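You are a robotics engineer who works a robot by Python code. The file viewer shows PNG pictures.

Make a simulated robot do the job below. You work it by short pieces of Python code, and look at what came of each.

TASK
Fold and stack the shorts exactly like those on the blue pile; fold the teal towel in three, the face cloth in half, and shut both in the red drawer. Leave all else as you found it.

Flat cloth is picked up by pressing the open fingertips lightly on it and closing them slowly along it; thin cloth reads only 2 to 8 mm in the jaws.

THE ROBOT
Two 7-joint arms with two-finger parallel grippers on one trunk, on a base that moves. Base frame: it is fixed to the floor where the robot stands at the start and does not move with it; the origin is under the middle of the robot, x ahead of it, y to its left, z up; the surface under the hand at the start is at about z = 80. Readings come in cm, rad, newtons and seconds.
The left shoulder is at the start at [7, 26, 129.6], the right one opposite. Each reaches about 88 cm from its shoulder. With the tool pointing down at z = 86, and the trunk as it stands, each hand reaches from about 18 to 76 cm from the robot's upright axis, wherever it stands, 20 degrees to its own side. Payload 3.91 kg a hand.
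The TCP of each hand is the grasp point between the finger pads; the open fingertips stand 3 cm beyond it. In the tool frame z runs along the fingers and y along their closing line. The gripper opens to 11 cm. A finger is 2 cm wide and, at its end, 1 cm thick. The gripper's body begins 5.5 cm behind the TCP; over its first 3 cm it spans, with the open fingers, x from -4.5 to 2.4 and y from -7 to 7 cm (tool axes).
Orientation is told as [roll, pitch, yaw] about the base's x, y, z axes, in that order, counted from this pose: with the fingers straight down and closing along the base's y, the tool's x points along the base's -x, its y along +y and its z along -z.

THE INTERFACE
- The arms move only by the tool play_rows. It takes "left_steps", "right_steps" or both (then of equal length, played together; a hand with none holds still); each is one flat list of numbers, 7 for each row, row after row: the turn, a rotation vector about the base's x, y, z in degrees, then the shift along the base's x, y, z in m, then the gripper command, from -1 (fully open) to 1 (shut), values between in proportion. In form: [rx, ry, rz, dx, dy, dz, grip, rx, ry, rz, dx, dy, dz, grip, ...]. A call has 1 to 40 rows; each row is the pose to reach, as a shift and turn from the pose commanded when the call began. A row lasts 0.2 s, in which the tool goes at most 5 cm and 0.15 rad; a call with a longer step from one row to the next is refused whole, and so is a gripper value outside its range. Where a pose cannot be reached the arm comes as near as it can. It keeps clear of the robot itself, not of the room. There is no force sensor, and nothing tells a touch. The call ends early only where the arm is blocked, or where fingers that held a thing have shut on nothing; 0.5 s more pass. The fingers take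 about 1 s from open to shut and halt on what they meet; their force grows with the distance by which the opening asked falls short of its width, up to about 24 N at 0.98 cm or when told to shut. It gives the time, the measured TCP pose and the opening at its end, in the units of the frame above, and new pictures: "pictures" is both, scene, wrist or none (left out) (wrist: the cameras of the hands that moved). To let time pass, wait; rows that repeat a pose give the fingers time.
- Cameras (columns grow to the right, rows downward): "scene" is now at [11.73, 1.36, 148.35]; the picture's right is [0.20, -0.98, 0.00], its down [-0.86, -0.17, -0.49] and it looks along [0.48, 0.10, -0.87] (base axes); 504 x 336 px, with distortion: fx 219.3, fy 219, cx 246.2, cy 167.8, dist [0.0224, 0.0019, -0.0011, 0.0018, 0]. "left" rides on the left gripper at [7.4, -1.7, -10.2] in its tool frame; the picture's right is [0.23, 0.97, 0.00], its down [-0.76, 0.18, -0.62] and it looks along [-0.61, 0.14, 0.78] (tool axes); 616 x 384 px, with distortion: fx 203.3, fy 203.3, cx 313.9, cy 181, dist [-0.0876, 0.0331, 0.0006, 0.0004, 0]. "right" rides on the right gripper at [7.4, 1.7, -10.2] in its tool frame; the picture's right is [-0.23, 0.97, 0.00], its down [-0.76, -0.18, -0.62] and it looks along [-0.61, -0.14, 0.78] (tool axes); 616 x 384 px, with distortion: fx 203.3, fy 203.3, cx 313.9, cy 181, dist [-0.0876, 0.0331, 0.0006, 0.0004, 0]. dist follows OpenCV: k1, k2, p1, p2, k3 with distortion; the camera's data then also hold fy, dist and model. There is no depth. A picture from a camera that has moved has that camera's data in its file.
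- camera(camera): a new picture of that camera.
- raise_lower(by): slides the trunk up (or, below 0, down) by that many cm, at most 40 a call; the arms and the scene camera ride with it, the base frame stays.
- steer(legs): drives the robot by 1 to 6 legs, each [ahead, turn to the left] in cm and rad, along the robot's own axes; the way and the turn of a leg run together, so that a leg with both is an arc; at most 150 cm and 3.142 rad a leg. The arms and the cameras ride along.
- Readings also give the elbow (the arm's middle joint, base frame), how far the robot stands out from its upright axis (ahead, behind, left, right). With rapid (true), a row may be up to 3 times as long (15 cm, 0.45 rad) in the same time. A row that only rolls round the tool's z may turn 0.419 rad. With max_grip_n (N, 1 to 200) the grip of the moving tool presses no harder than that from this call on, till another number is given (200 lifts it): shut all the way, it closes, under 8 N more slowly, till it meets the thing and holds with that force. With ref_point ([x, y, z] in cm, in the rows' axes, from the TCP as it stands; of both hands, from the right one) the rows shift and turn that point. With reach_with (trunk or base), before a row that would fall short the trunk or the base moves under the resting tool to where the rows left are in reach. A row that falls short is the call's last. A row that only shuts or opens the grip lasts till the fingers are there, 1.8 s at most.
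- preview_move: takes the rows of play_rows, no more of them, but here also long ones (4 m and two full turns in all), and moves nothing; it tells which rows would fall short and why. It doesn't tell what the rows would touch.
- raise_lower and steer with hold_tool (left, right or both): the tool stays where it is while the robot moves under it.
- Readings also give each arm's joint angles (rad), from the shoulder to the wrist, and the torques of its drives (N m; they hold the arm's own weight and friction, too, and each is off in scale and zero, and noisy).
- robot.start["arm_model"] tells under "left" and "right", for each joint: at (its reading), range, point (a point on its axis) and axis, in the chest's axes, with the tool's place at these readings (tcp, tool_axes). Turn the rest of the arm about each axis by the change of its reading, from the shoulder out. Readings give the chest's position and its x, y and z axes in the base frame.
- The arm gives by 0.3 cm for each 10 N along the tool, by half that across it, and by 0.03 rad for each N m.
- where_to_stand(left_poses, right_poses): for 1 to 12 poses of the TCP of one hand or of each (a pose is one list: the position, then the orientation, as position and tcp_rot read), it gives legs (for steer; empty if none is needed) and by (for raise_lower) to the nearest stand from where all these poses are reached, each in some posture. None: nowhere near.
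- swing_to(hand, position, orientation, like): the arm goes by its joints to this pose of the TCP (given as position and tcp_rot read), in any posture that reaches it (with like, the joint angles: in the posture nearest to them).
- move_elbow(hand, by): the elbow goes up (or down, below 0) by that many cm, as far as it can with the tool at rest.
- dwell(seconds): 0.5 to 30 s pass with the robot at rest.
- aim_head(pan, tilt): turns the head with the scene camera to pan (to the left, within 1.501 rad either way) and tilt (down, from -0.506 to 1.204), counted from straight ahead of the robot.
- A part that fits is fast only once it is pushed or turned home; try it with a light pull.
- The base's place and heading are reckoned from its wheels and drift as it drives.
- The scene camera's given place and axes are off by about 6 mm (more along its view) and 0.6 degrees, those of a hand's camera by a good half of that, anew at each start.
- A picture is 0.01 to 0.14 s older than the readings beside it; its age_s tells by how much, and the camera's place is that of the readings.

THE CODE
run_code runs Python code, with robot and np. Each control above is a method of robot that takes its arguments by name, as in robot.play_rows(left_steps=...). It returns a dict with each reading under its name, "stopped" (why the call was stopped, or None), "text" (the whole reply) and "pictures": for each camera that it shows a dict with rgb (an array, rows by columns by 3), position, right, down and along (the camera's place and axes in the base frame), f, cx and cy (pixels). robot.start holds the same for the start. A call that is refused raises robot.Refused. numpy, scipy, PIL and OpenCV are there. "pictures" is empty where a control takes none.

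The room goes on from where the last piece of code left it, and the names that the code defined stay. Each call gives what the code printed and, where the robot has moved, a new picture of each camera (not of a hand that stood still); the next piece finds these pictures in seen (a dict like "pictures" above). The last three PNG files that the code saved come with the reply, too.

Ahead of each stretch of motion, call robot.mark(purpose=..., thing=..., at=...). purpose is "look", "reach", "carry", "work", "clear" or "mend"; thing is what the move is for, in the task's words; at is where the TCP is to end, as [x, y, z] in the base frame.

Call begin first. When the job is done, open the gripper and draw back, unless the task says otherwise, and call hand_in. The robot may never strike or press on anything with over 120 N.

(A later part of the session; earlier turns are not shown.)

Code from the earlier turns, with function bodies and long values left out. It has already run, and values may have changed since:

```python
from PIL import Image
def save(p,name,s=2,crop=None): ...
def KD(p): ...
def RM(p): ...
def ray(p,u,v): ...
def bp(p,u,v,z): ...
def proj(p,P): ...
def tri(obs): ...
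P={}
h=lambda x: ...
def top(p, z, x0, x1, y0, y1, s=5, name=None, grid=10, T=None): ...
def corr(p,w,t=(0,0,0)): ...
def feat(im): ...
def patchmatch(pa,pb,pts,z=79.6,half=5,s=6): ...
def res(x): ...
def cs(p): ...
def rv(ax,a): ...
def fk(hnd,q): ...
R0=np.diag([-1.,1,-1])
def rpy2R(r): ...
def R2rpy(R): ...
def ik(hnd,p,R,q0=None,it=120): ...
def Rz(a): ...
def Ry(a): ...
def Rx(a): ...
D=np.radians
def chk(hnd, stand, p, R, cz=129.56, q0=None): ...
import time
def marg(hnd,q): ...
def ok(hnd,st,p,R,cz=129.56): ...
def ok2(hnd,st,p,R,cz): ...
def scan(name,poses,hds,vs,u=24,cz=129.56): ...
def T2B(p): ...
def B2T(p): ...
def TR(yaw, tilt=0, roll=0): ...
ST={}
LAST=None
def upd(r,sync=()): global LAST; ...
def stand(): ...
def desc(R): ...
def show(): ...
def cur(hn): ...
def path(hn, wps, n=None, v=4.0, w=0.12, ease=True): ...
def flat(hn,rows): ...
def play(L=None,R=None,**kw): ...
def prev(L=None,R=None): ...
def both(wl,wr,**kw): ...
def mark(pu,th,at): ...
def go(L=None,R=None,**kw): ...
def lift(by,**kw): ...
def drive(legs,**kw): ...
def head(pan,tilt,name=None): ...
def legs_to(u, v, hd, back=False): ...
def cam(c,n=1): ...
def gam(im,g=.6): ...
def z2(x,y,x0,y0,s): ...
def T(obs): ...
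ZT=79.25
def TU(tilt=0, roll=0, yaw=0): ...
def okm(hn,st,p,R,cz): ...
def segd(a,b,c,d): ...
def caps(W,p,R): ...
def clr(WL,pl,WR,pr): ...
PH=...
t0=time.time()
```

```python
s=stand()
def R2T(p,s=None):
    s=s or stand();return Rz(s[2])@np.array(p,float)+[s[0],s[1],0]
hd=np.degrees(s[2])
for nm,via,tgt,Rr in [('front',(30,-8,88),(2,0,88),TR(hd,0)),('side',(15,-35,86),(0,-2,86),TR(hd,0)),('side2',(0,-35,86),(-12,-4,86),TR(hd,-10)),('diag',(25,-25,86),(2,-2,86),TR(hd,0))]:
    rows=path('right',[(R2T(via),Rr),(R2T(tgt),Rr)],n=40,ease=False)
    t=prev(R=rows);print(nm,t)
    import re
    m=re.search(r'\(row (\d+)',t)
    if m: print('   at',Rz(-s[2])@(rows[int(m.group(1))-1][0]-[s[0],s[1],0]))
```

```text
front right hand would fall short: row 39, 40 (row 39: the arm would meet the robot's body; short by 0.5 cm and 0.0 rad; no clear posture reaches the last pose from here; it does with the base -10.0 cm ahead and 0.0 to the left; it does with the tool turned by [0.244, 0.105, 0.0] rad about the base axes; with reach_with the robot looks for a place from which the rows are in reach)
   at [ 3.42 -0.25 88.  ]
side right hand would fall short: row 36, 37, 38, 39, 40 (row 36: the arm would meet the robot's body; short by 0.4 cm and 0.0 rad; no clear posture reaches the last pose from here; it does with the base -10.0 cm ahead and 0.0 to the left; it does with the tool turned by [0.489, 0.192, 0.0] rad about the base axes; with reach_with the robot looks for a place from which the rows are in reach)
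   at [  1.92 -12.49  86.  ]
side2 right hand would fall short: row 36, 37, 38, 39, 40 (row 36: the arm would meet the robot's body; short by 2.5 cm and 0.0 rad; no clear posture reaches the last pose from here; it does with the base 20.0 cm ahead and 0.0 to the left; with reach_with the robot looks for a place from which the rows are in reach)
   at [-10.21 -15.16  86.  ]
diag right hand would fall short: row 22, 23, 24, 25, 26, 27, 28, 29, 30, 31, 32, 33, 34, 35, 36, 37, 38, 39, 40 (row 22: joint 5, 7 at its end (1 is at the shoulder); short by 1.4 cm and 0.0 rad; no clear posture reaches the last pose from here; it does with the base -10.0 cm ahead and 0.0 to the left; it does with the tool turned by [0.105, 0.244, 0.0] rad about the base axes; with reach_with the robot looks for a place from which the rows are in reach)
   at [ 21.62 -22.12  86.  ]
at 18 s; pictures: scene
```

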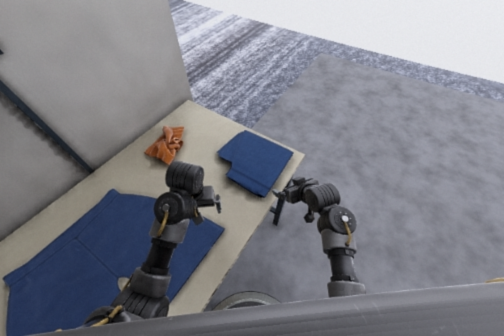

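```python
PH=[('start',((54.5,-1,82),TU(20)),((98,-12,82),TU(15))),('apex',((54.5,-32,103),TU(40,10)),((98,-32,95),TU(25,10))),('end',((54.5,-62.5,84),TU(20,30)),((98,-51,84),TU(15,30)))]
t0=time.time()
for cz in (133,138.6):
 for u in (30,):
  for hd in (55,70,85):
    print(cz,u,hd)
    for name,pl,pr in PH:
        o=[]
        for v in range(-100,-19,5):
            a,q,WL=okm('left',(u,v,D(hd)),*pl,cz)
            if not a: continue
            b,q2,WR=okm('right',(u,v,D(hd)),*pr,cz)
            if b:o.append('%d(%d,%.2f)'%(v,clr(WL,pl,WR,pr),min(marg('left',q),marg('right',q2))))
        print('    ',name,' '.join(o))
print(time.time()-t0)
```

```text
133 30 55
     start -50(31,0.12) -45(30,0.14) -40(29,0.17) -35(28,0.21) -30(26,0.28) -25(23,0.34) -20(20,0.38)
     apex -80(25,0.02) -75(25,0.02) -70(24,0.02) -65(24,0.15) -60(23,0.20) -55(20,0.18) -50(17,0.19) -45(13,0.12) -40(9,0.05) -35(5,0.02)
     end -95(13,0.31) -90(9,0.26) -85(5,0.23) -80(3,0.20) -75(3,0.16) -70(5,0.12) -65(8,0.02)
133 30 70
     start -55(31,0.09) -50(30,0.08) -45(29,0.08) -40(28,0.09) -35(26,0.12) -30(23,0.17) -25(19,0.21) -20(15,0.24)
     apex -80(25,0.02) -75(25,0.02) -70(24,0.02) -65(23,0.02) -60(20,0.08) -55(17,0.16) -50(13,0.20) -45(9,0.18) -40(6,0.12) -35(4,0.05)
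     end -100(11,0.41) -95(7,0.36) -90(4,0.31) -85(3,0.25) -80(5,0.17) -75(7,0.09) -70(10,0.02)
133 30 85
     start -45(27,0.02) -40(24,0.02) -35(21,0.02) -30(17,0.04) -25(13,0.08) -20(9,0.12)
     apex -95(25,0.02) -90(25,0.02) -60(16,0.02) -55(12,0.02) -50(10,0.08) -45(7,0.10) -40(5,0.07) -35(4,0.02)
     end -100(6,0.19) -95(4,0.17) -90(5,0.14) -85(8,0.09) -80(10,0.03)
138.6 30 55
     start -45(31,0.21) -40(30,0.23) -35(28,0.27) -30(26,0.33) -25(23,0.39) -20(19,0.42)
     apex -75(25,0.02) -70(24,0.02) -65(24,0.13) -60(23,0.30) -55(20,0.29) -50(17,0.30) -45(12,0.27) -40(7,0.19) -35(2,0.14) -30(0,0.06)
     end -90(13,0.32) -85(9,0.27) -80(6,0.23) -75(6,0.19) -70(8,0.10)
138.6 30 70
     start -50(30,0.12) -45(29,0.12) -40(27,0.14) -35(25,0.17) -30(22,0.21) -25(18,0.25) -20(13,0.27)
     apex -85(25,0.02) -80(25,0.02) -65(23,0.02) -60(20,0.17) -55(16,0.30) -50(12,0.33) -45(7,0.28) -40(3,0.19) -35(0,0.10)
     end -100(16,0.31) -95(10,0.34) -90(7,0.28) -85(6,0.21) -80(8,0.14) -75(11,0.06)
138.6 30 85
     start -40(23,0.02) -35(19,0.02) -30(15,0.06) -25(10,0.10) -20(6,0.14)
     apex -90(25,0.02) -85(24,0.02) -80(24,0.03) -75(23,0.03) -70(21,0.02) -65(18,0.02) -60(15,0.02) -55(10,0.12) -50(6,0.19) -45(4,0.19) -40(3,0.02) -35(2,0.02)
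     end -100(9,0.16) -95(7,0.14) -90(8,0.10) -85(11,0.06) -80(14,0.02) -75(18,0.02)
5.0003087520599365
at 18 s; pictures: none, as the robot has not moved
```

```python
mark('reach','shorts',(98,-12,92))
r=go(R=path('right',[((45,-80,95),TR(-60,30))]))
if r:
    r=drive([[14.5,0],[0,D(120)]])
    p=head(-0.55,1.1,'s6');save(p,'a.png',2)
    top(p,ZT+.6,35,120,-80,50,8,'b.png',T=T2B)
```

```text
t 20.2 stopped None stand [ 20.7 -35.2 -49.7] chest z 138.6
  left [ 58.5  -60.95  93.83] [-49.8   1.    0.2] w 11.0 err [-0.08  0.11  0.08] q [ 0.18 -0.06 -0.36  1.84 -0.01 -2.01  0.38] elb [ 48.86 -33.18 102.  ] tq [ 8.07 -3.75  1.19  8.29 -0.04  0.26  0.08]
  right [ 44.89 -79.9   95.02] [-60.2  30.3   0.1] w 11.0 err [-0.11  0.1   0.02] q [ 0.69  0.26 -1.54  1.76  1.43 -1.74  0.25] elb [ 15.81 -79.57 109.7 ] tq [20.95 -2.5   4.36  3.86  0.02  0.47 -0.06]
t 26.9 stopped None stand [ 30.2 -46.2  71.5] chest z 138.6
  left [32.78 -0.76 93.85] [71.6  1.   0.2] w 11.0 err [0. 0. 0.] q [ 0.18 -0.06 -0.36  1.84 -0.01 -2.01  0.38] elb [ 14.02 -23.47 102.  ] tq [ 8.88 -3.19  0.7   8.1  -0.05  0.28  0.23]
  right [56.06 -2.49 95.07] [61.2 30.2  0. ] w 11.0 err [0. 0. 0.] q [ 0.69  0.26 -1.54  1.76  1.42 -1.74  0.26] elb [ 71.  -27.5 109.8] tq [20.98 -1.93  4.37  4.21  0.19  0.6  -0.06]
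at 28 s; pictures: scene, right, left, a.png, b.png
```

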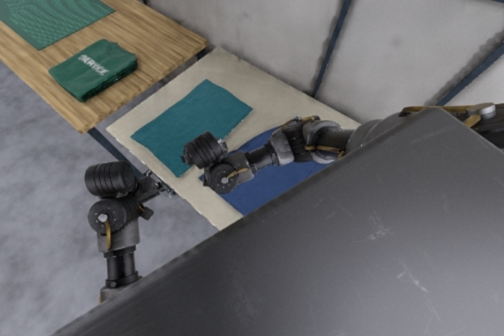

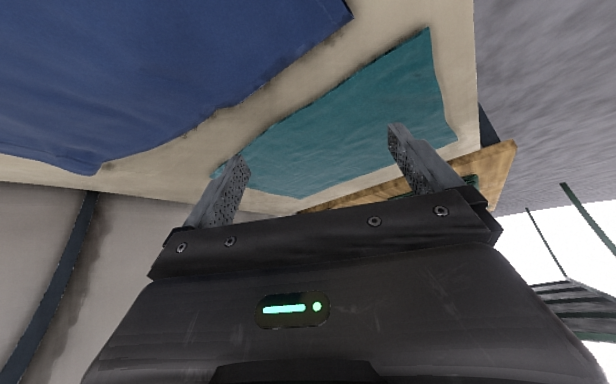

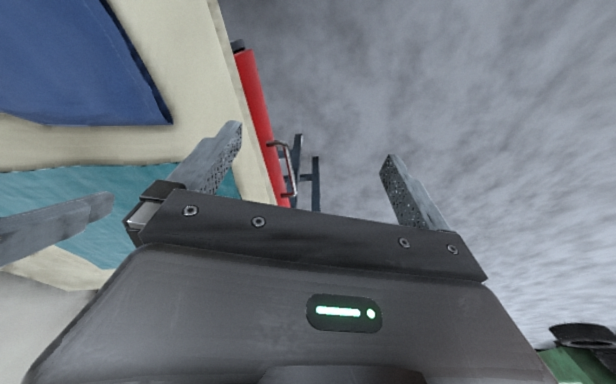

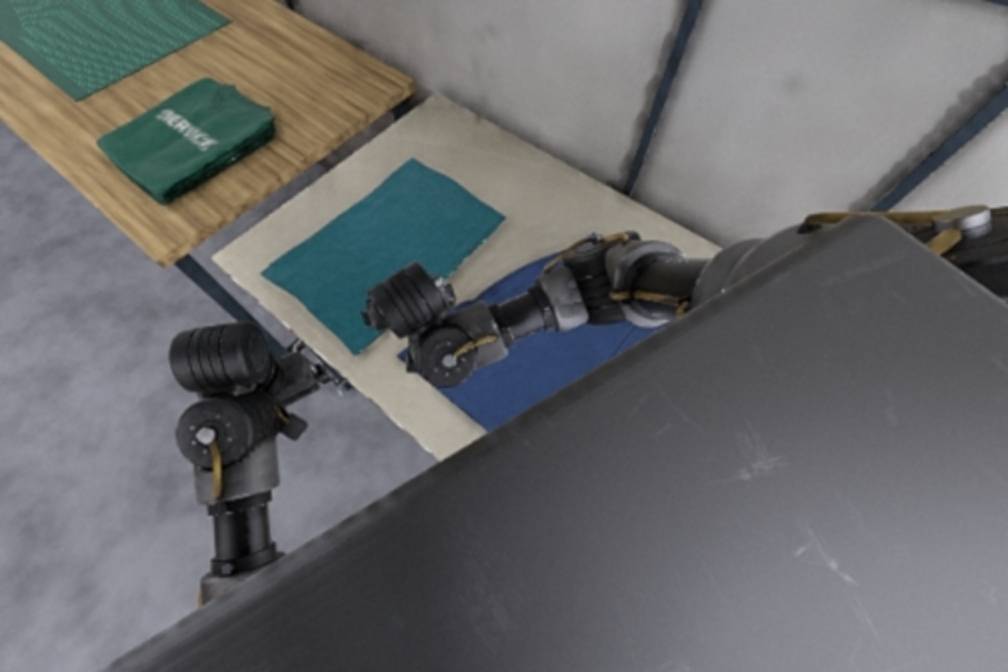

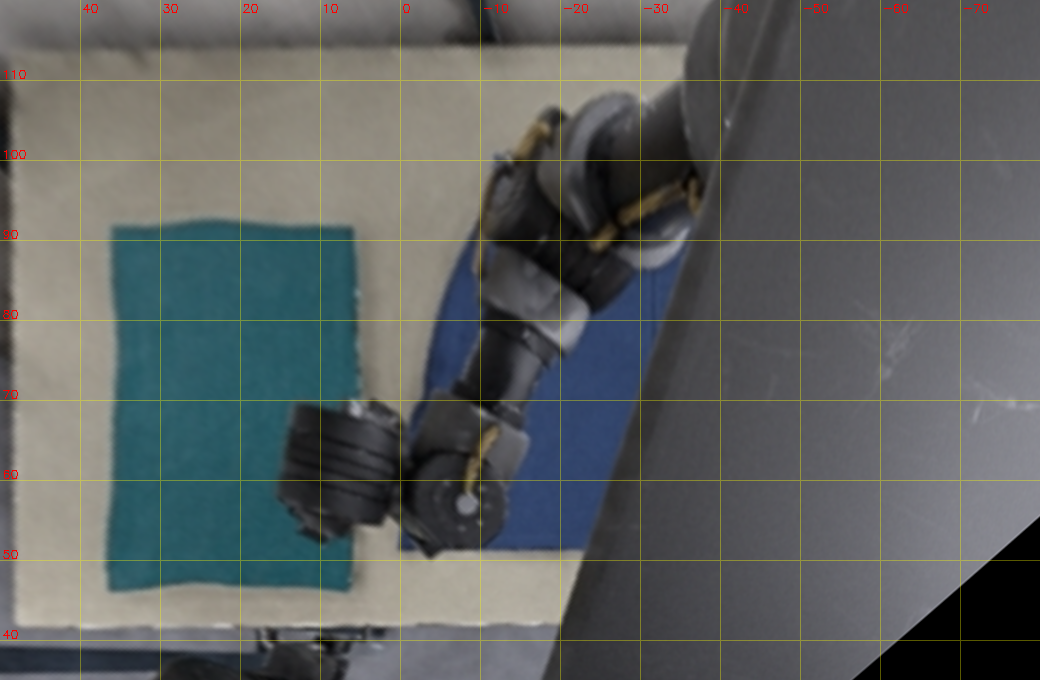

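```python
def tip(p,R,g=None): return (np.array(p,float)-3*R[:,2],R,g)
L,R=both([tip((54.5,-1,85.5),TU(15),4.5)],[tip((97.5,-12,85.5),TU(10),4.5)])
mark('reach','shorts',(98,-12,88))
r=go(L,R)
if r:
    P['l7']=cam('left',2);P['r7']=cam('right',2)
    a=top(P['l7'],ZT+.5,40,70,-15,15,20,T=T2B,grid=5);b=top(P['r7'],ZT+.5,80,110,-27,3,20,T=T2B,grid=5);Image.fromarray(np.hstack([a,b])).save('b.png')
```

```text
NOT PLAYED: left hand would fall short: row 3, 4, 5, 6, 7, 8, 9, 10, 11, 12, 13, 14 (row 3: the arm would meet the robot's body; short by 1.7 cm and 0.105 rad; the last pose is in reach with the trunk moved by -30.0 cm; with reach_with the robot looks for a place from which the rows are in reach)
at 28 s; pictures: scene
```

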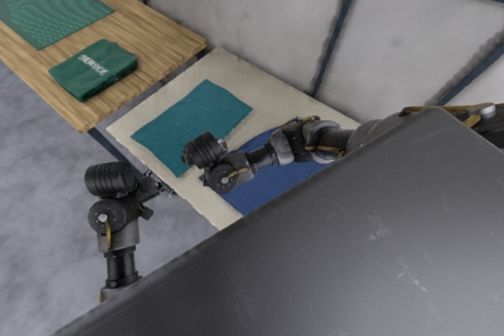

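```python
r=go(R=path('right',[tip((97.5,-12,85.5),TU(10),4.5)]))
if r: r=go(L=path('left',[tip((54.5,-1,85.5),TU(15),4.5)]))
if r:
    P['l7']=cam('left',2);P['r7']=cam('right',2)
    a=top(P['l7'],ZT+.5,40,70,-15,15,20,T=T2B,grid=5);b=top(P['r7'],ZT+.5,80,110,-27,3,20,T=T2B,grid=5);Image.fromarray(np.hstack([a,b])).save('b.png')
```

```text
t 31.5 stopped None stand [ 30.2 -46.2  71.5] chest z 138.55
  left [32.8  -0.76 93.84] [71.6  1.   0.2] w 11.0 err [ 0.02 -0.   -0.01] q [ 0.18 -0.06 -0.36  1.84 -0.01 -2.01  0.38] elb [ 14.12 -23.44 102.  ] tq [ 8.71 -3.47  0.97  8.31 -0.15  0.24  0.11]
  right [ 97.01 -12.07  88.45] [ 0.1 10.1  0.3] w 4.63 err [ 0.03 -0.07 -0.  ] q [ 0.52  0.22  0.22  1.08  0.95 -1.49 -0.  ] elb [ 72.17 -31.01 108.1 ] tq [24.14  7.81 -0.3   6.14  0.08  0.22 -0.01]
NOT PLAYED: left hand would fall short: row 3, 4, 5, 6, 7, 8, 9, 10, 11, 12, 13, 14 (row 3: the arm would meet the robot's body; short by 1.7 cm and 0.105 rad; another posture of the arm reaches the last pose; with reach_with the robot looks for a place from which the rows are in reach)
at 32 s; pictures: scene, right
```

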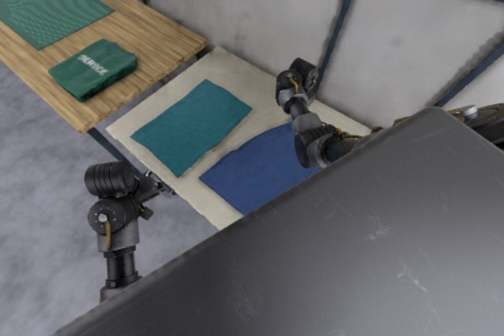

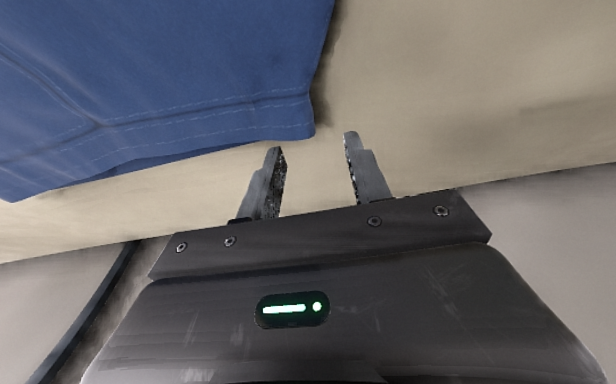

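```python
c=[[((42,2,90),TR(68,15)),tip((54.5,-1,85.5),TU(15),4.5)],
   [((44,0,89),TR(55,18)),tip((54.5,-1,85.5),TU(20),4.5)],
   [((42,-1,90),Ry(D(-15))@TR(71,5)),tip((54.5,-1,85.5),TU(20),4.5)]]
for w in c: print(prev(L=path('left',w)))
```

```text
every row is in reach
every row is in reach
left hand would fall short: row 3, 4, 5, 6, 7, 8, 9, 10, 11, 12, 13, 14, 15, 16 (row 3: the arm would meet the robot's body; short by 2.2 cm and 0.07 rad; another posture of the arm reaches the last pose; with reach_with the robot looks for a place from which the rows are in reach)
at 32 s; pictures: scene
```

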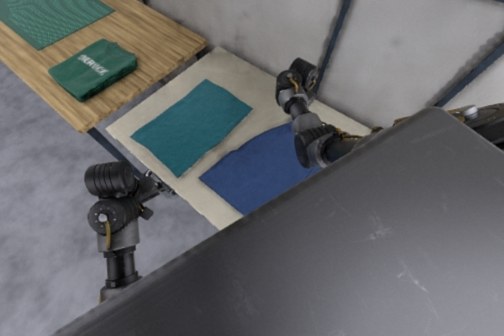

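```python
mark('reach','shorts',(54.5,-1,88))
r=go(L=path('left',[((44,0,89.5),TR(55,18)),tip((54.5,-1,85.5),TU(15),4.5)]))
if r:
    P['l7']=cam('left',2);P['r7']=cam('right',2);P['s7']=cam('scene',3)
    a=top(P['l7'],ZT+.5,40,70,-15,15,20,T=T2B,grid=5);b=top(P['r7'],ZT+.5,80,110,-27,3,20,T=T2B,grid=5);Image.fromarray(np.hstack([a,b])).save('b.png')
```

```text
t 35.9 stopped None stand [ 30.2 -46.2  71.5] chest z 138.56
  left [53.74 -1.03 88.42] [-0.2 14.9  0.2] w 4.37 err [ 0.02 -0.03  0.02] q [ 0.57 -0.22 -0.51  1.03 -1.06 -1.26  0.37] elb [ 23.93 -13.65 109.2 ] tq [13.59 -7.4   2.96  7.83 -0.07  0.42  0.17]
  right [ 96.99 -12.06  88.45] [ 0.1 10.2  0.3] w 4.63 err [ 0.01 -0.06 -0.  ] q [ 0.52  0.22  0.22  1.08  0.95 -1.49 -0.  ] elb [ 72.17 -31.01 108.1 ] tq [24.97  7.6  -0.06  5.98 -0.05  0.2  -0.02]
at 36 s; pictures: scene, left, b.png
```

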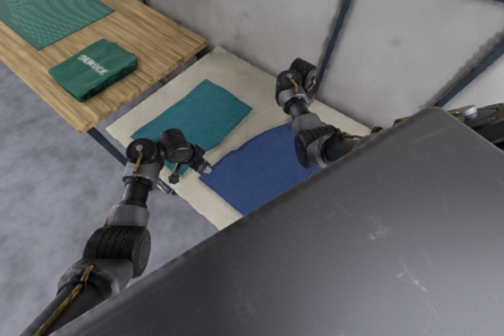

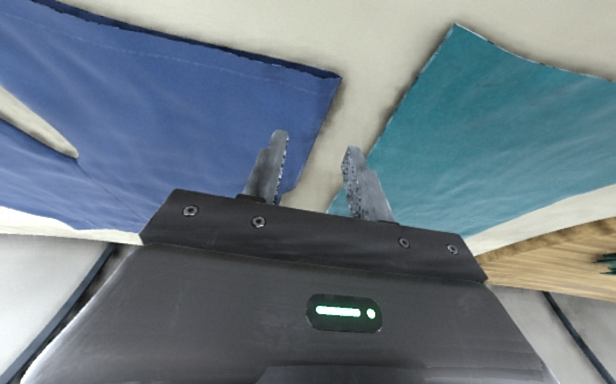

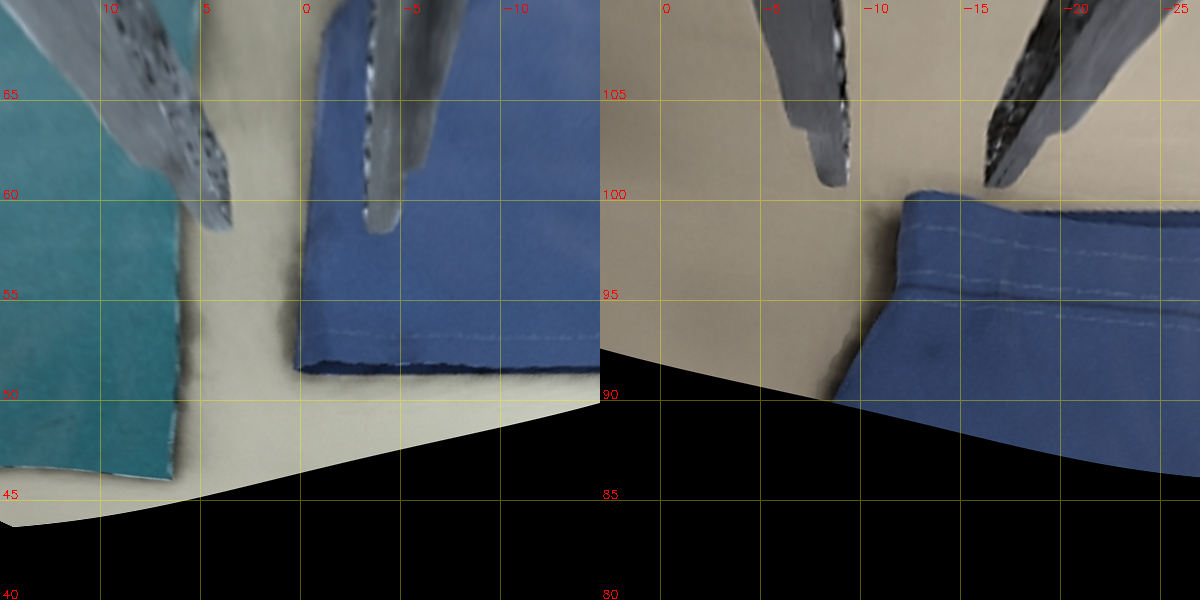

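```python
L,R=both([tip((53.4,-1.6,81.5),TU(10)),tip((53.4,-1.6,79.4),TU(10))],[tip((98.2,-13.7,81.5),TU(10)),tip((98.2,-13.7,79.4),TU(10))],v=2)
mark('reach','shorts',(98,-13.7,82.3))
r=go(L,R)
```

```text
t 37.4 stopped None stand [ 30.2 -46.2  71.5] chest z 138.62
  left [52.96 -1.54 83.29] [-0.  10.4 -0.5] w 4.39 err [0.08 0.06 0.94] q [ 0.61 -0.21 -0.66  0.82 -0.85 -1.14  0.26] elb [ 24.43 -12.95 110.  ] tq [ 6.58 -2.29  1.14  1.88  0.04 -0.38  0.09]
  right [ 97.72 -13.68  83.35] [ 0.2 10.3 -0.3] w 4.63 err [0.04 0.02 1.  ] q [ 0.54  0.17  0.43  0.92  0.77 -1.27  0.03] elb [ 71.16 -30.19 108.2 ] tq [11.7   2.07  0.19  0.94 -0.03 -0.84  0.06]
at 37 s; pictures: scene, right, left
```

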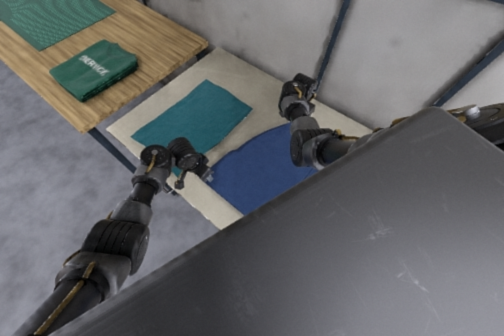

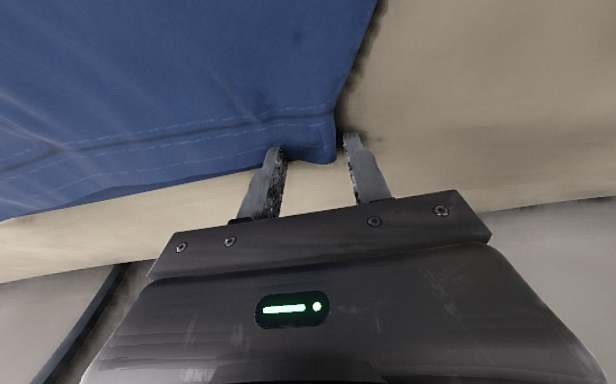

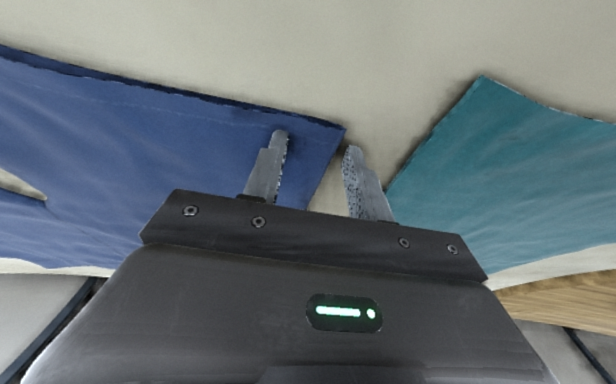

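```python
P['l8']=cam('left',3);P['r8']=cam('right',3)
a=np.vstack([P['l7']['rgb'][10:170,250:500],P['l8']['rgb'][50:210,250:500]]);save(gam(a),'a.png',4)
a=np.vstack([P['r7']['rgb'][60:200,220:400],P['r8']['rgb'][70:210,220:400]]);save(gam(a),'b.png',4)
def tipuv(p,hn):
    X,R=ST[hn];w=LAST[hn+'_width']/2
    return [proj(p,X+R@[a,b*w,3])[0] for b in(-1,1) for a in (-1,1)]
print(tipuv(P['l8'],'left'),tipuv(P['r8'],'right'))
```

```text
[array([283.19, 153.73]), array([287.18, 129.83]), array([338.45, 164.64]), array([346.59, 142.57])] [array([287.52, 166.97]), array([279.29, 145.1 ]), array([345.84, 155.6 ]), array([342.01, 131.81])]
at 37 s; pictures: a.png, b.png
```

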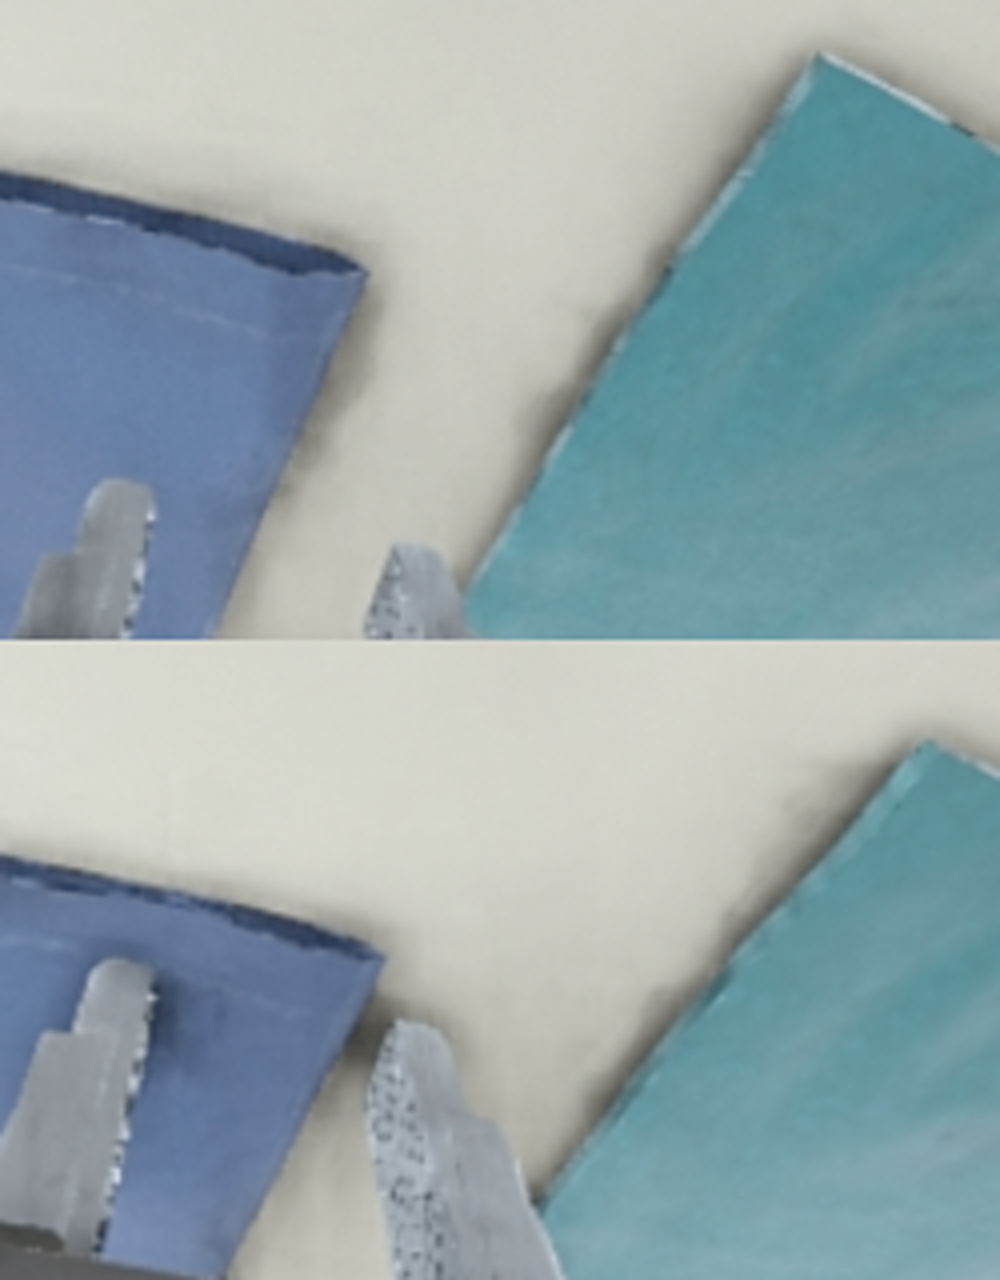

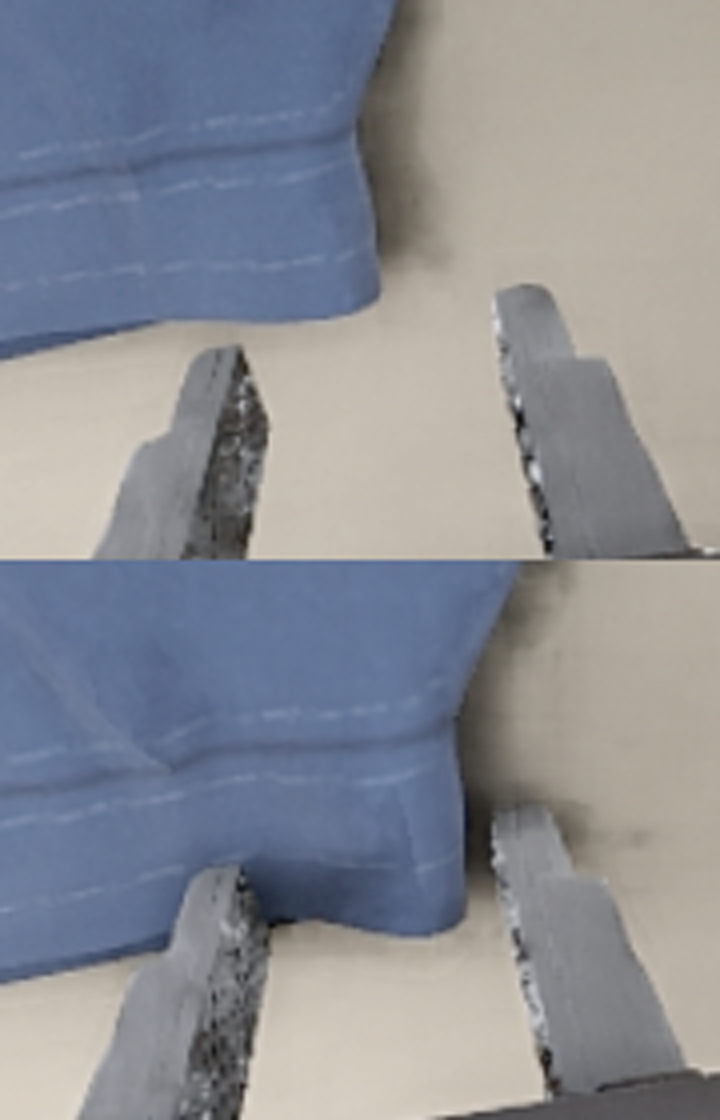

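```python
T([(P['l7'],*z2(820,53,250,10,4)),(P['l8'],*z2(927,738-640,250,50,4))])
T([(P['l7'],*z2(368,271,250,10,4)),(P['l8'],*z2(386,957-640,250,50,4))])
T([(P['r7'],*z2(357,130,220,60,4)),(P['r8'],*z2(455,725-560,220,70,4))])
T([(P['r7'],97,126),(P['r8'],89,155)])
```

```text
[45.93  6.16 80.27] [array([ 0.1, -0.1]), array([-0.2,  0.1])]
[51.26  0.16 80.37] [array([-0.3,  0.1]), array([ 0.3, -0.1])]
[ 95.4  -11.72  80.39] [array([-0. ,  0.1]), array([ 0.1, -0.1])]
[ 94.16 -32.29  79.55] [array([11. ,  3.2]), array([-14.7,  -3. ])]
at 37 s; pictures: none, as the robot has not moved
```

```python
ZT=79.95
def closing(p,R,w0,n=7,w1=0.,hold=2,p1=None):
    p=np.array(p,float);p1=p if p1 is None else np.array(p1,float)
    return [tip(p+(p1-p)*min(1,(i+1)/n),R,w0+(w1-w0)*min(1,(i+1)/n)) for i in range(n+hold)]
L=[tip((53.4,-1.6,80.05),TU(10),4.5)]+closing((53.4,-1.6,80.05),TU(10),4.5)
R=[tip((98.2,-13.7,80.1),TU(10),4.5)]+closing((98.2,-13.7,80.1),TU(10),4.5)
mark('work','shorts',(98,-13.7,83))
r=go(L,R)
```

```text
t 45.9 stopped None stand [ 30.2 -46.2  71.5] chest z 138.56
  left [52.92 -1.66 83.35] [ 0.  10.2 -0. ] w 0.81 err [ 0.04 -0.06  0.35] q [ 0.59 -0.21 -0.67  0.85 -0.86 -1.16  0.28] elb [ 24.09 -13.17 109.6 ] tq [11.76 -4.24  2.19  5.85  0.17 -0.05  0.11]
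  right [ 97.63 -13.77  83.39] [ 0.3  9.9 -0.1] w 0.88 err [-0.05 -0.07  0.34] q [ 0.53  0.17  0.43  0.94  0.78 -1.29  0.02] elb [ 71.03 -30.44 107.9 ] tq [21.45  6.3  -0.64  4.67 -0.33  0.41 -0.02]
at 46 s; pictures: scene, right, left
```

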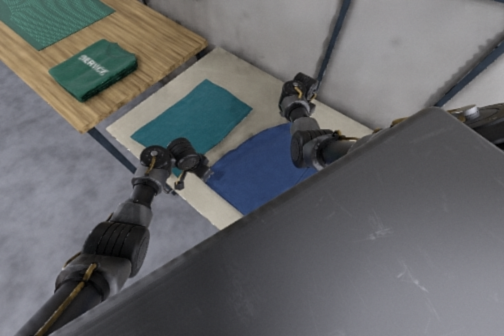

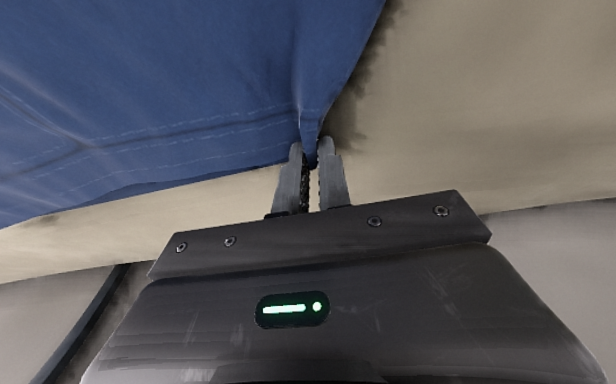

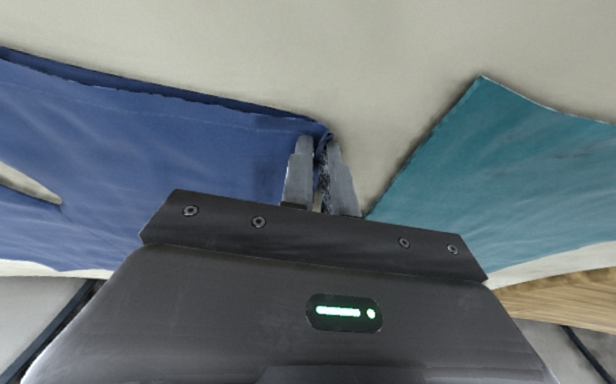

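```python
P['l9']=cam('left',2);P['r9']=cam('right',2);P['s9']=cam('scene',3)
a=top(P['l9'],ZT+.6,45,105,-50,5,9,T=T2B,grid=5);b=top(P['r9'],ZT+.6,45,105,-50,5,9,T=T2B,grid=5);c=top(P['s9'],ZT+.6,45,105,-50,5,9,T=T2B,grid=5)
Image.fromarray(gam(np.hstack([a,b,c]),.7)).save('a.png')
a=top(P['l7'],ZT+.6,45,105,-50,5,9,T=T2B,grid=5);b=top(P['r7'],ZT+.6,45,105,-50,5,9,T=T2B,grid=5);c=top(P['s7'],ZT+.6,45,105,-50,5,9,T=T2B,grid=5)
Image.fromarray(gam(np.hstack([a,b,c]),.7)).save('b.png')
top(P['s4'],ZT+.6,45,105,-70,5,12,'c.png',T=T2B,grid=5)
```

```text
at 46 s; pictures: a.png, b.png, c.png
```

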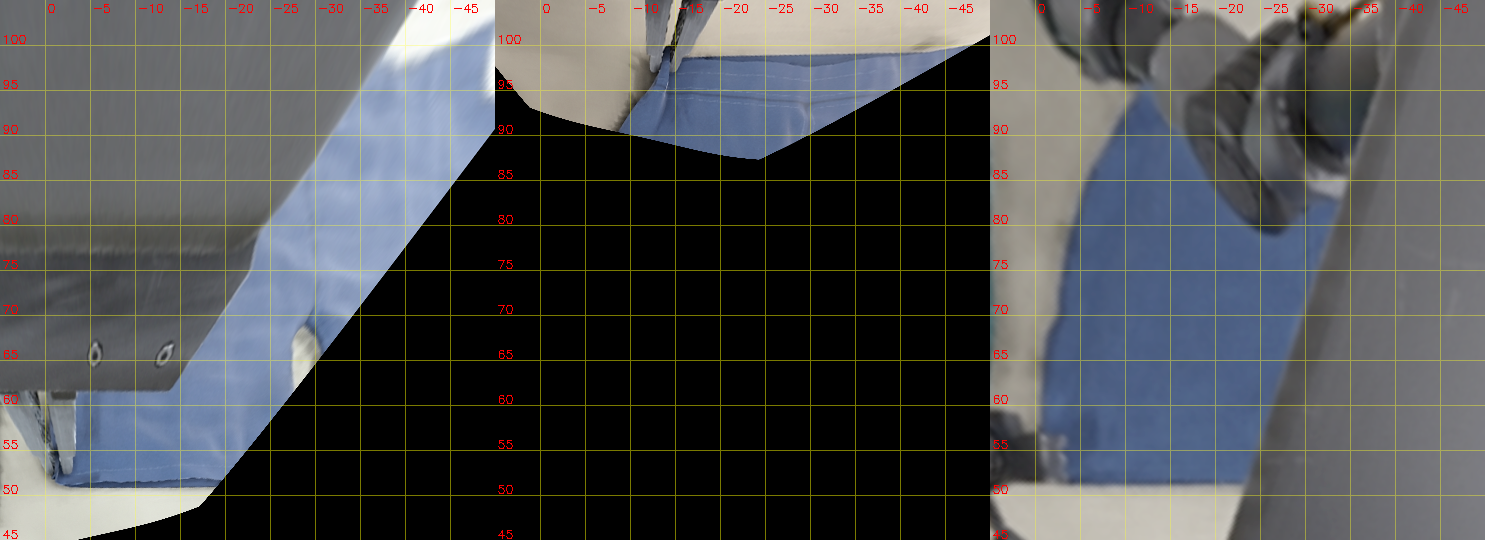

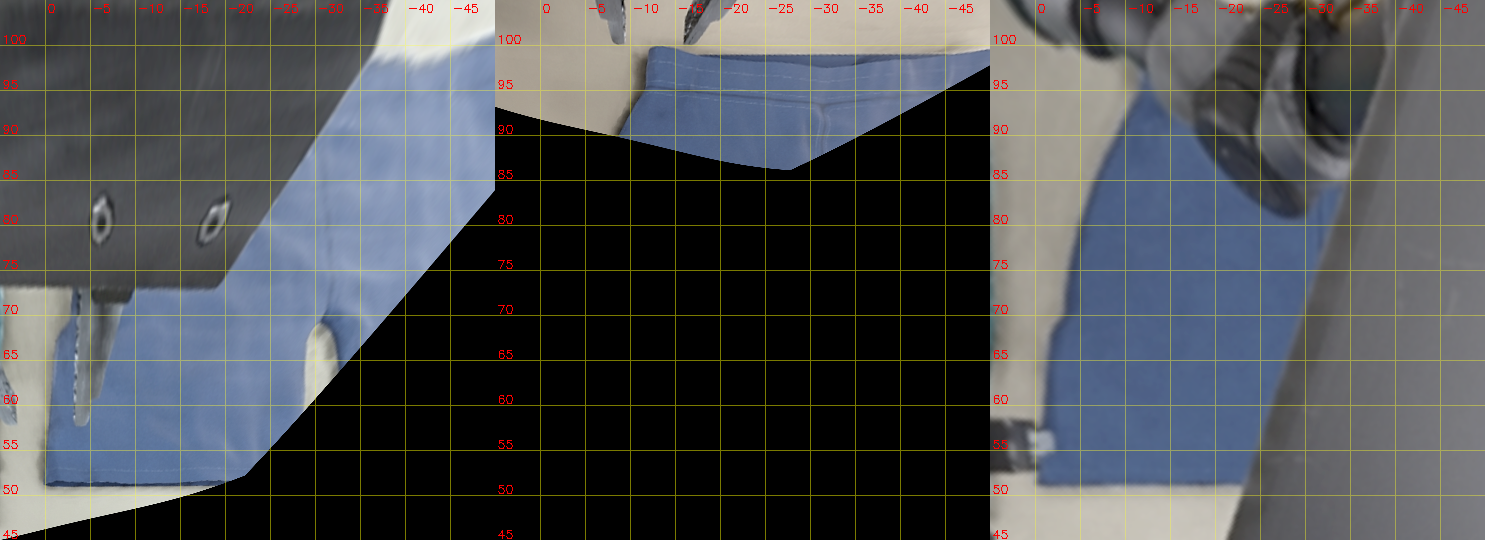

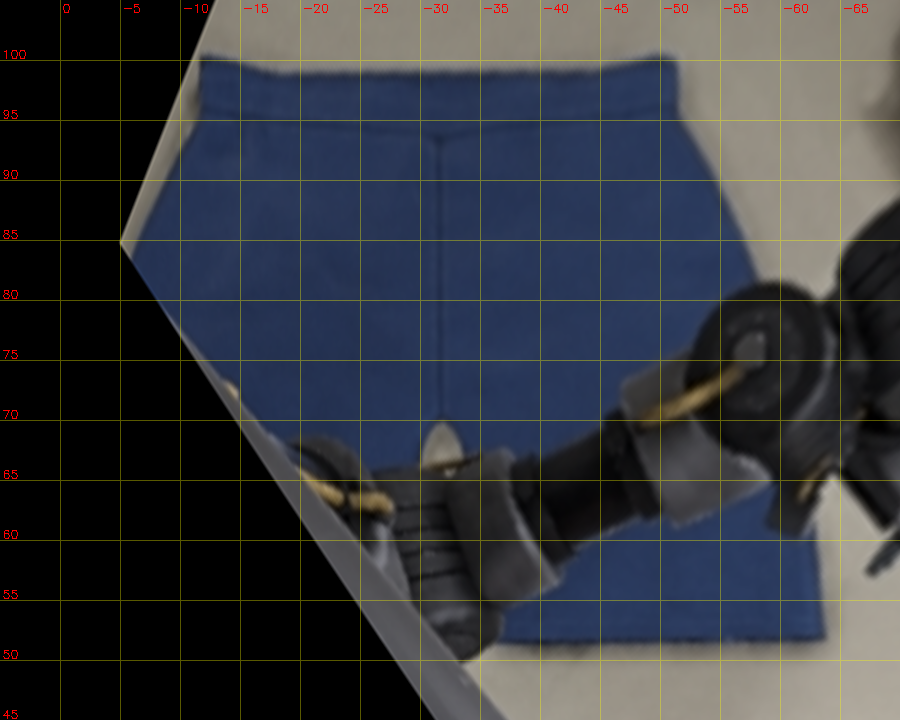

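```python
def sim(hn,rows,st=None,cz=None,q0=None):
    st=st or stand();cz=cz or LAST['chest position'][2];q=np.array(LAST[hn+'_joint angles']) if q0 is None else q0;out=[]
    for p,R,g in rows:
        q,ep,er,W=chk(hn,st,p,R,cz,q);out.append((q.copy(),ep,er,W))
    return out
for tl,rl in [(15,15),(25,15),(35,15),(25,0)]:
    L,R=both([tip((53.6,-4.5,87),TU(12,0),0),tip((53.8,-14,97),TU(tl*.8,rl*.4),0),tip((54,-29,102.5),TU(tl,rl),0)],[tip((98.1,-15.5,84.3),TU(10,0),0),tip((98,-21,90),TU(12,6),0),tip((98,-29.5,93),TU(14,15),0)],n=16)
    print(tl,rl,prev(L,R));a=sim('left',L);b=sim('right',R);print(a[-1][:3],b[-1][:3],clr(a[-1][3],L[-1][:2],b[-1][3],R[-1][:2]))
    qa,qb=a[-1][0],b[-1][0];s=stand()
    for d in (9,18,27,36):
        st=(s[0]-d*np.cos(s[2]),s[1]-d*np.sin(s[2]),s[2]);a=sim('left',L[-1:],st,q0=qa);b=sim('right',R[-1:],st,q0=qb);qa,qb=a[0][0],b[0][0];print('   ',d,a[0][:3],b[0][:3])
```

```text
Traceback (most recent call last):
  File "code31", line 8, in <module>
    L,R=both([tip((53.6,-4.5,87),TU(12,0),0),tip((53.8,-14,97),TU(tl*.8,rl*.4),0),tip((54,-29,102.5),TU(tl,rl),0)],[tip((98.1,-15.5,84.3),TU(10,0),0),tip((98,-21,90),TU(12,6),0),tip((98,-29.5,93),TU(14,15),0)],n=16)
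        ~~~~^^^^^^^^^^^^^^^^^^^^^^^^^^^^^^^^^^^^^^^^^^^^^^^^^^^^^^^^^^^^^^^^^^^^^^^^^^^^^^^^^^^^^^^^^^^^^^^^^^^^^^^^^^^^^^^^^^^^^^^^^^^^^^^^^^^^^^^^^^^^^^^^^^^^^^^^^^^^^^^^^^^^^^^^^^^^^^^^^^^^^^^^^^^^^^^^^^^^^^^^^^^
  File "code11", line 71, in both
    n=max(len(path('left',wl,**kw)),len(path('right',wr,**kw)));return path('left',wl,n=n,**kw),path('right',wr,n=n,**kw)
                                                                       ~~~~^^^^^^^^^^^^^^^^^^^^
TypeError: path() got multiple values for keyword argument 'n'
at 46 s; pictures: none, as the robot has not moved
```

```python
def both(wl,wr,n=None,**kw):
    n=max(n or 0,len(path('left',wl,**kw)),len(path('right',wr,**kw)));return path('left',wl,n=n,**kw),path('right',wr,n=n,**kw)
for tl,rl in [(15,15),(25,15),(35,15),(25,0)]:
    L,R=both([tip((53.6,-4.5,87),TU(12,0),0),tip((53.8,-14,97),TU(tl*.8,rl*.4),0),tip((54,-29,102.5),TU(tl,rl),0)],[tip((98.1,-15.5,84.3),TU(10,0),0),tip((98,-21,90),TU(12,6),0),tip((98,-29.5,93),TU(14,15),0)],n=16)
    print(tl,rl,prev(L,R));a=sim('left',L);b=sim('right',R);print(a[-1][:3],b[-1][:3],clr(a[-1][3],L[-1][:2],b[-1][3],R[-1][:2]))
    qa,qb=a[-1][0],b[-1][0];s=stand()
    for d in (9,18,27,36):
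        st=(s[0]-d*np.cos(s[2]),s[1]-d*np.sin(s[2]),s[2]);a=sim('left',L[-1:],st,q0=qa);b=sim('right',R[-1:],st,q0=qb);qa,qb=a[0][0],b[0][0];print('   ',d,a[0][:3],b[0][:3])
```

```text
15 15 left hand would fall short: row 13, 14, 15, 16 (row 13: joint 2, 5 at its end (1 is at the shoulder); short by 2.9 cm and 0.035 rad; the last pose is in reach with the trunk moved by -45.0 cm; with reach_with the robot looks for a place from which the rows are in reach)
(array([ 0.34, -0.26, -1.45,  1.95, -0.  , -1.99,  0.2 ]), np.float64(1.8), np.float64(0.06)) (array([ 0.07,  0.29,  0.53,  1.84,  1.14, -1.83, -0.33]), np.float64(0.0), np.float64(0.0)) 7.384847184229891
    9 (array([ 0.38, -0.29, -1.21,  1.86, -0.  , -1.99, -0.03]), np.float64(0.2), np.float64(0.0)) (array([ 0.3 ,  0.27,  0.46,  1.59,  1.11, -1.71, -0.31]), np.float64(0.0), np.float64(0.0))
    18 (array([ 0.44, -0.34, -1.  ,  1.68,  0.  , -1.88, -0.23]), np.float64(0.0), np.float64(0.0)) (array([ 0.58,  0.21,  0.53,  1.27,  1.01, -1.47, -0.33]), np.float64(0.0), np.float64(0.0))
    27 (array([ 0.58, -0.38, -0.92,  1.42,  0.39, -1.75, -0.66]), np.float64(0.2), np.float64(0.0)) (array([ 0.86,  0.21,  0.66,  0.83,  0.8 , -1.16, -0.19]), np.float64(0.0), np.float64(0.0))
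    36 (array([ 1.2 , -0.38, -1.06,  0.69, -1.23, -0.85,  0.98]), np.float64(0.0), np.float64(0.0)) (array([ 1.01,  0.4 ,  0.24,  0.33, -0.01, -1.02,  0.83]), np.float64(2.0), np.float64(0.02))
25 15 left hand would fall short: row 13, 14, 15, 16 (row 13: joint 2, 5 at its end (1 is at the shoulder); short by 0.7 cm and 0.017 rad; the last pose is in reach with the trunk moved by -55.0 cm; with reach_with the robot looks for a place from which the rows are in reach)
(array([ 0.03, -0.31, -1.1 ,  2.06, -0.79, -1.97,  0.46]), np.float64(0.0), np.float64(0.0)) (array([ 0.07,  0.29,  0.53,  1.84,  1.14, -1.83, -0.33]), np.float64(0.0), np.float64(0.0)) 10.36376280336453
    9 (array([ 0.12, -0.35, -0.87,  1.95, -0.75, -1.87,  0.25]), np.float64(0.0), np.float64(0.0)) (array([ 0.3 ,  0.27,  0.46,  1.59,  1.11, -1.71, -0.31]), np.float64(0.0), np.float64(0.0))
    18 (array([ 0.27, -0.38, -0.71,  1.77, -0.65, -1.75,  0.07]), np.float64(0.0), np.float64(0.0)) (array([ 0.58,  0.21,  0.53,  1.27,  1.01, -1.47, -0.33]), np.float64(0.0), np.float64(0.0))
    27 (array([ 0.44, -0.38, -0.65,  1.55, -0.26, -1.61, -0.32]), np.float64(0.0), np.float64(0.0)) (array([ 0.86,  0.21,  0.66,  0.83,  0.8 , -1.16, -0.19]), np.float64(0.0), np.float64(0.0))
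    36 (array([ 0.73, -0.38, -0.48,  1.14, -0.73, -1.39,  0.06]), np.float64(0.0), np.float64(0.0)) (array([ 1.01,  0.4 ,  0.24,  0.33, -0.01, -1.02,  0.83]), np.float64(2.0), np.float64(0.02))
35 15 left hand would fall short: row 14, 15, 16 (row 14: joint 2, 5 at its end (1 is at the shoulder); short by 1.8 cm and 0.017 rad; the last pose is in reach with the trunk moved by -60.0 cm; with reach_with the robot looks for a place from which the rows are in reach)
(array([ 0.01, -0.24, -1.04,  2.13, -1.03, -1.79,  0.64]), np.float64(0.0), np.float64(0.0)) (array([ 0.07,  0.29,  0.53,  1.84,  1.14, -1.83, -0.33]), np.float64(0.0), np.float64(0.0)) 12.805075396961467
    9 (array([ 0.07, -0.3 , -0.79,  2.02, -0.97, -1.67,  0.37]), np.float64(0.0), np.float64(0.0)) (array([ 0.3 ,  0.27,  0.46,  1.59,  1.11, -1.71, -0.31]), np.float64(0.0), np.float64(0.0))
    18 (array([ 0.2 , -0.36, -0.59,  1.83, -0.94, -1.57,  0.2 ]), np.float64(0.0), np.float64(0.0)) (array([ 0.58,  0.21,  0.53,  1.27,  1.01, -1.47, -0.33]), np.float64(0.0), np.float64(0.0))
    27 (array([ 0.41, -0.36, -0.47,  1.58, -0.89, -1.43,  0.13]), np.float64(0.0), np.float64(0.0)) (array([ 0.86,  0.21,  0.66,  0.83,  0.8 , -1.16, -0.19]), np.float64(0.0), np.float64(0.0))
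    36 (array([ 0.66, -0.32, -0.45,  1.24, -0.79, -1.23,  0.06]), np.float64(0.0), np.float64(0.0)) (array([ 1.01,  0.4 ,  0.24,  0.33, -0.01, -1.02,  0.83]), np.float64(2.0), np.float64(0.02))
25 0 every row is in reach
(array([-0.07, -0.33, -0.99,  2.08, -0.34, -1.92,  0.  ]), np.float64(0.0), np.float64(0.0)) (array([ 0.07,  0.29,  0.53,  1.84,  1.14, -1.83, -0.33]), np.float64(0.0), np.float64(0.0)) 13.067897461656209
    9 (array([ 0.09, -0.38, -0.85,  1.94, -0.07, -1.88, -0.33]), np.float64(0.0), np.float64(0.0)) (array([ 0.3 ,  0.27,  0.46,  1.59,  1.11, -1.71, -0.31]), np.float64(0.0), np.float64(0.0))
    18 (array([ 0.35, -0.38, -0.88,  1.7 ,  0.66, -1.85, -0.91]), np.float64(0.0), np.float64(0.0)) (array([ 0.58,  0.21,  0.53,  1.27,  1.01, -1.47, -0.33]), np.float64(0.0), np.float64(0.0))
    27 (array([ 0.66, -0.38, -0.94,  1.38,  1.45, -1.98, -1.56]), np.float64(3.0), np.float64(0.02)) (array([ 0.86,  0.21,  0.66,  0.83,  0.8 , -1.16, -0.19]), np.float64(0.0), np.float64(0.0))
    36 (array([ 0.76, -0.38, -0.79,  1.25,  1.45, -1.99, -1.71]), np.float64(8.0), np.float64(0.05)) (array([ 1.01,  0.4 ,  0.24,  0.33, -0.01, -1.02,  0.83]), np.float64(2.0), np.float64(0.02))
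at 46 s; pictures: scene
```

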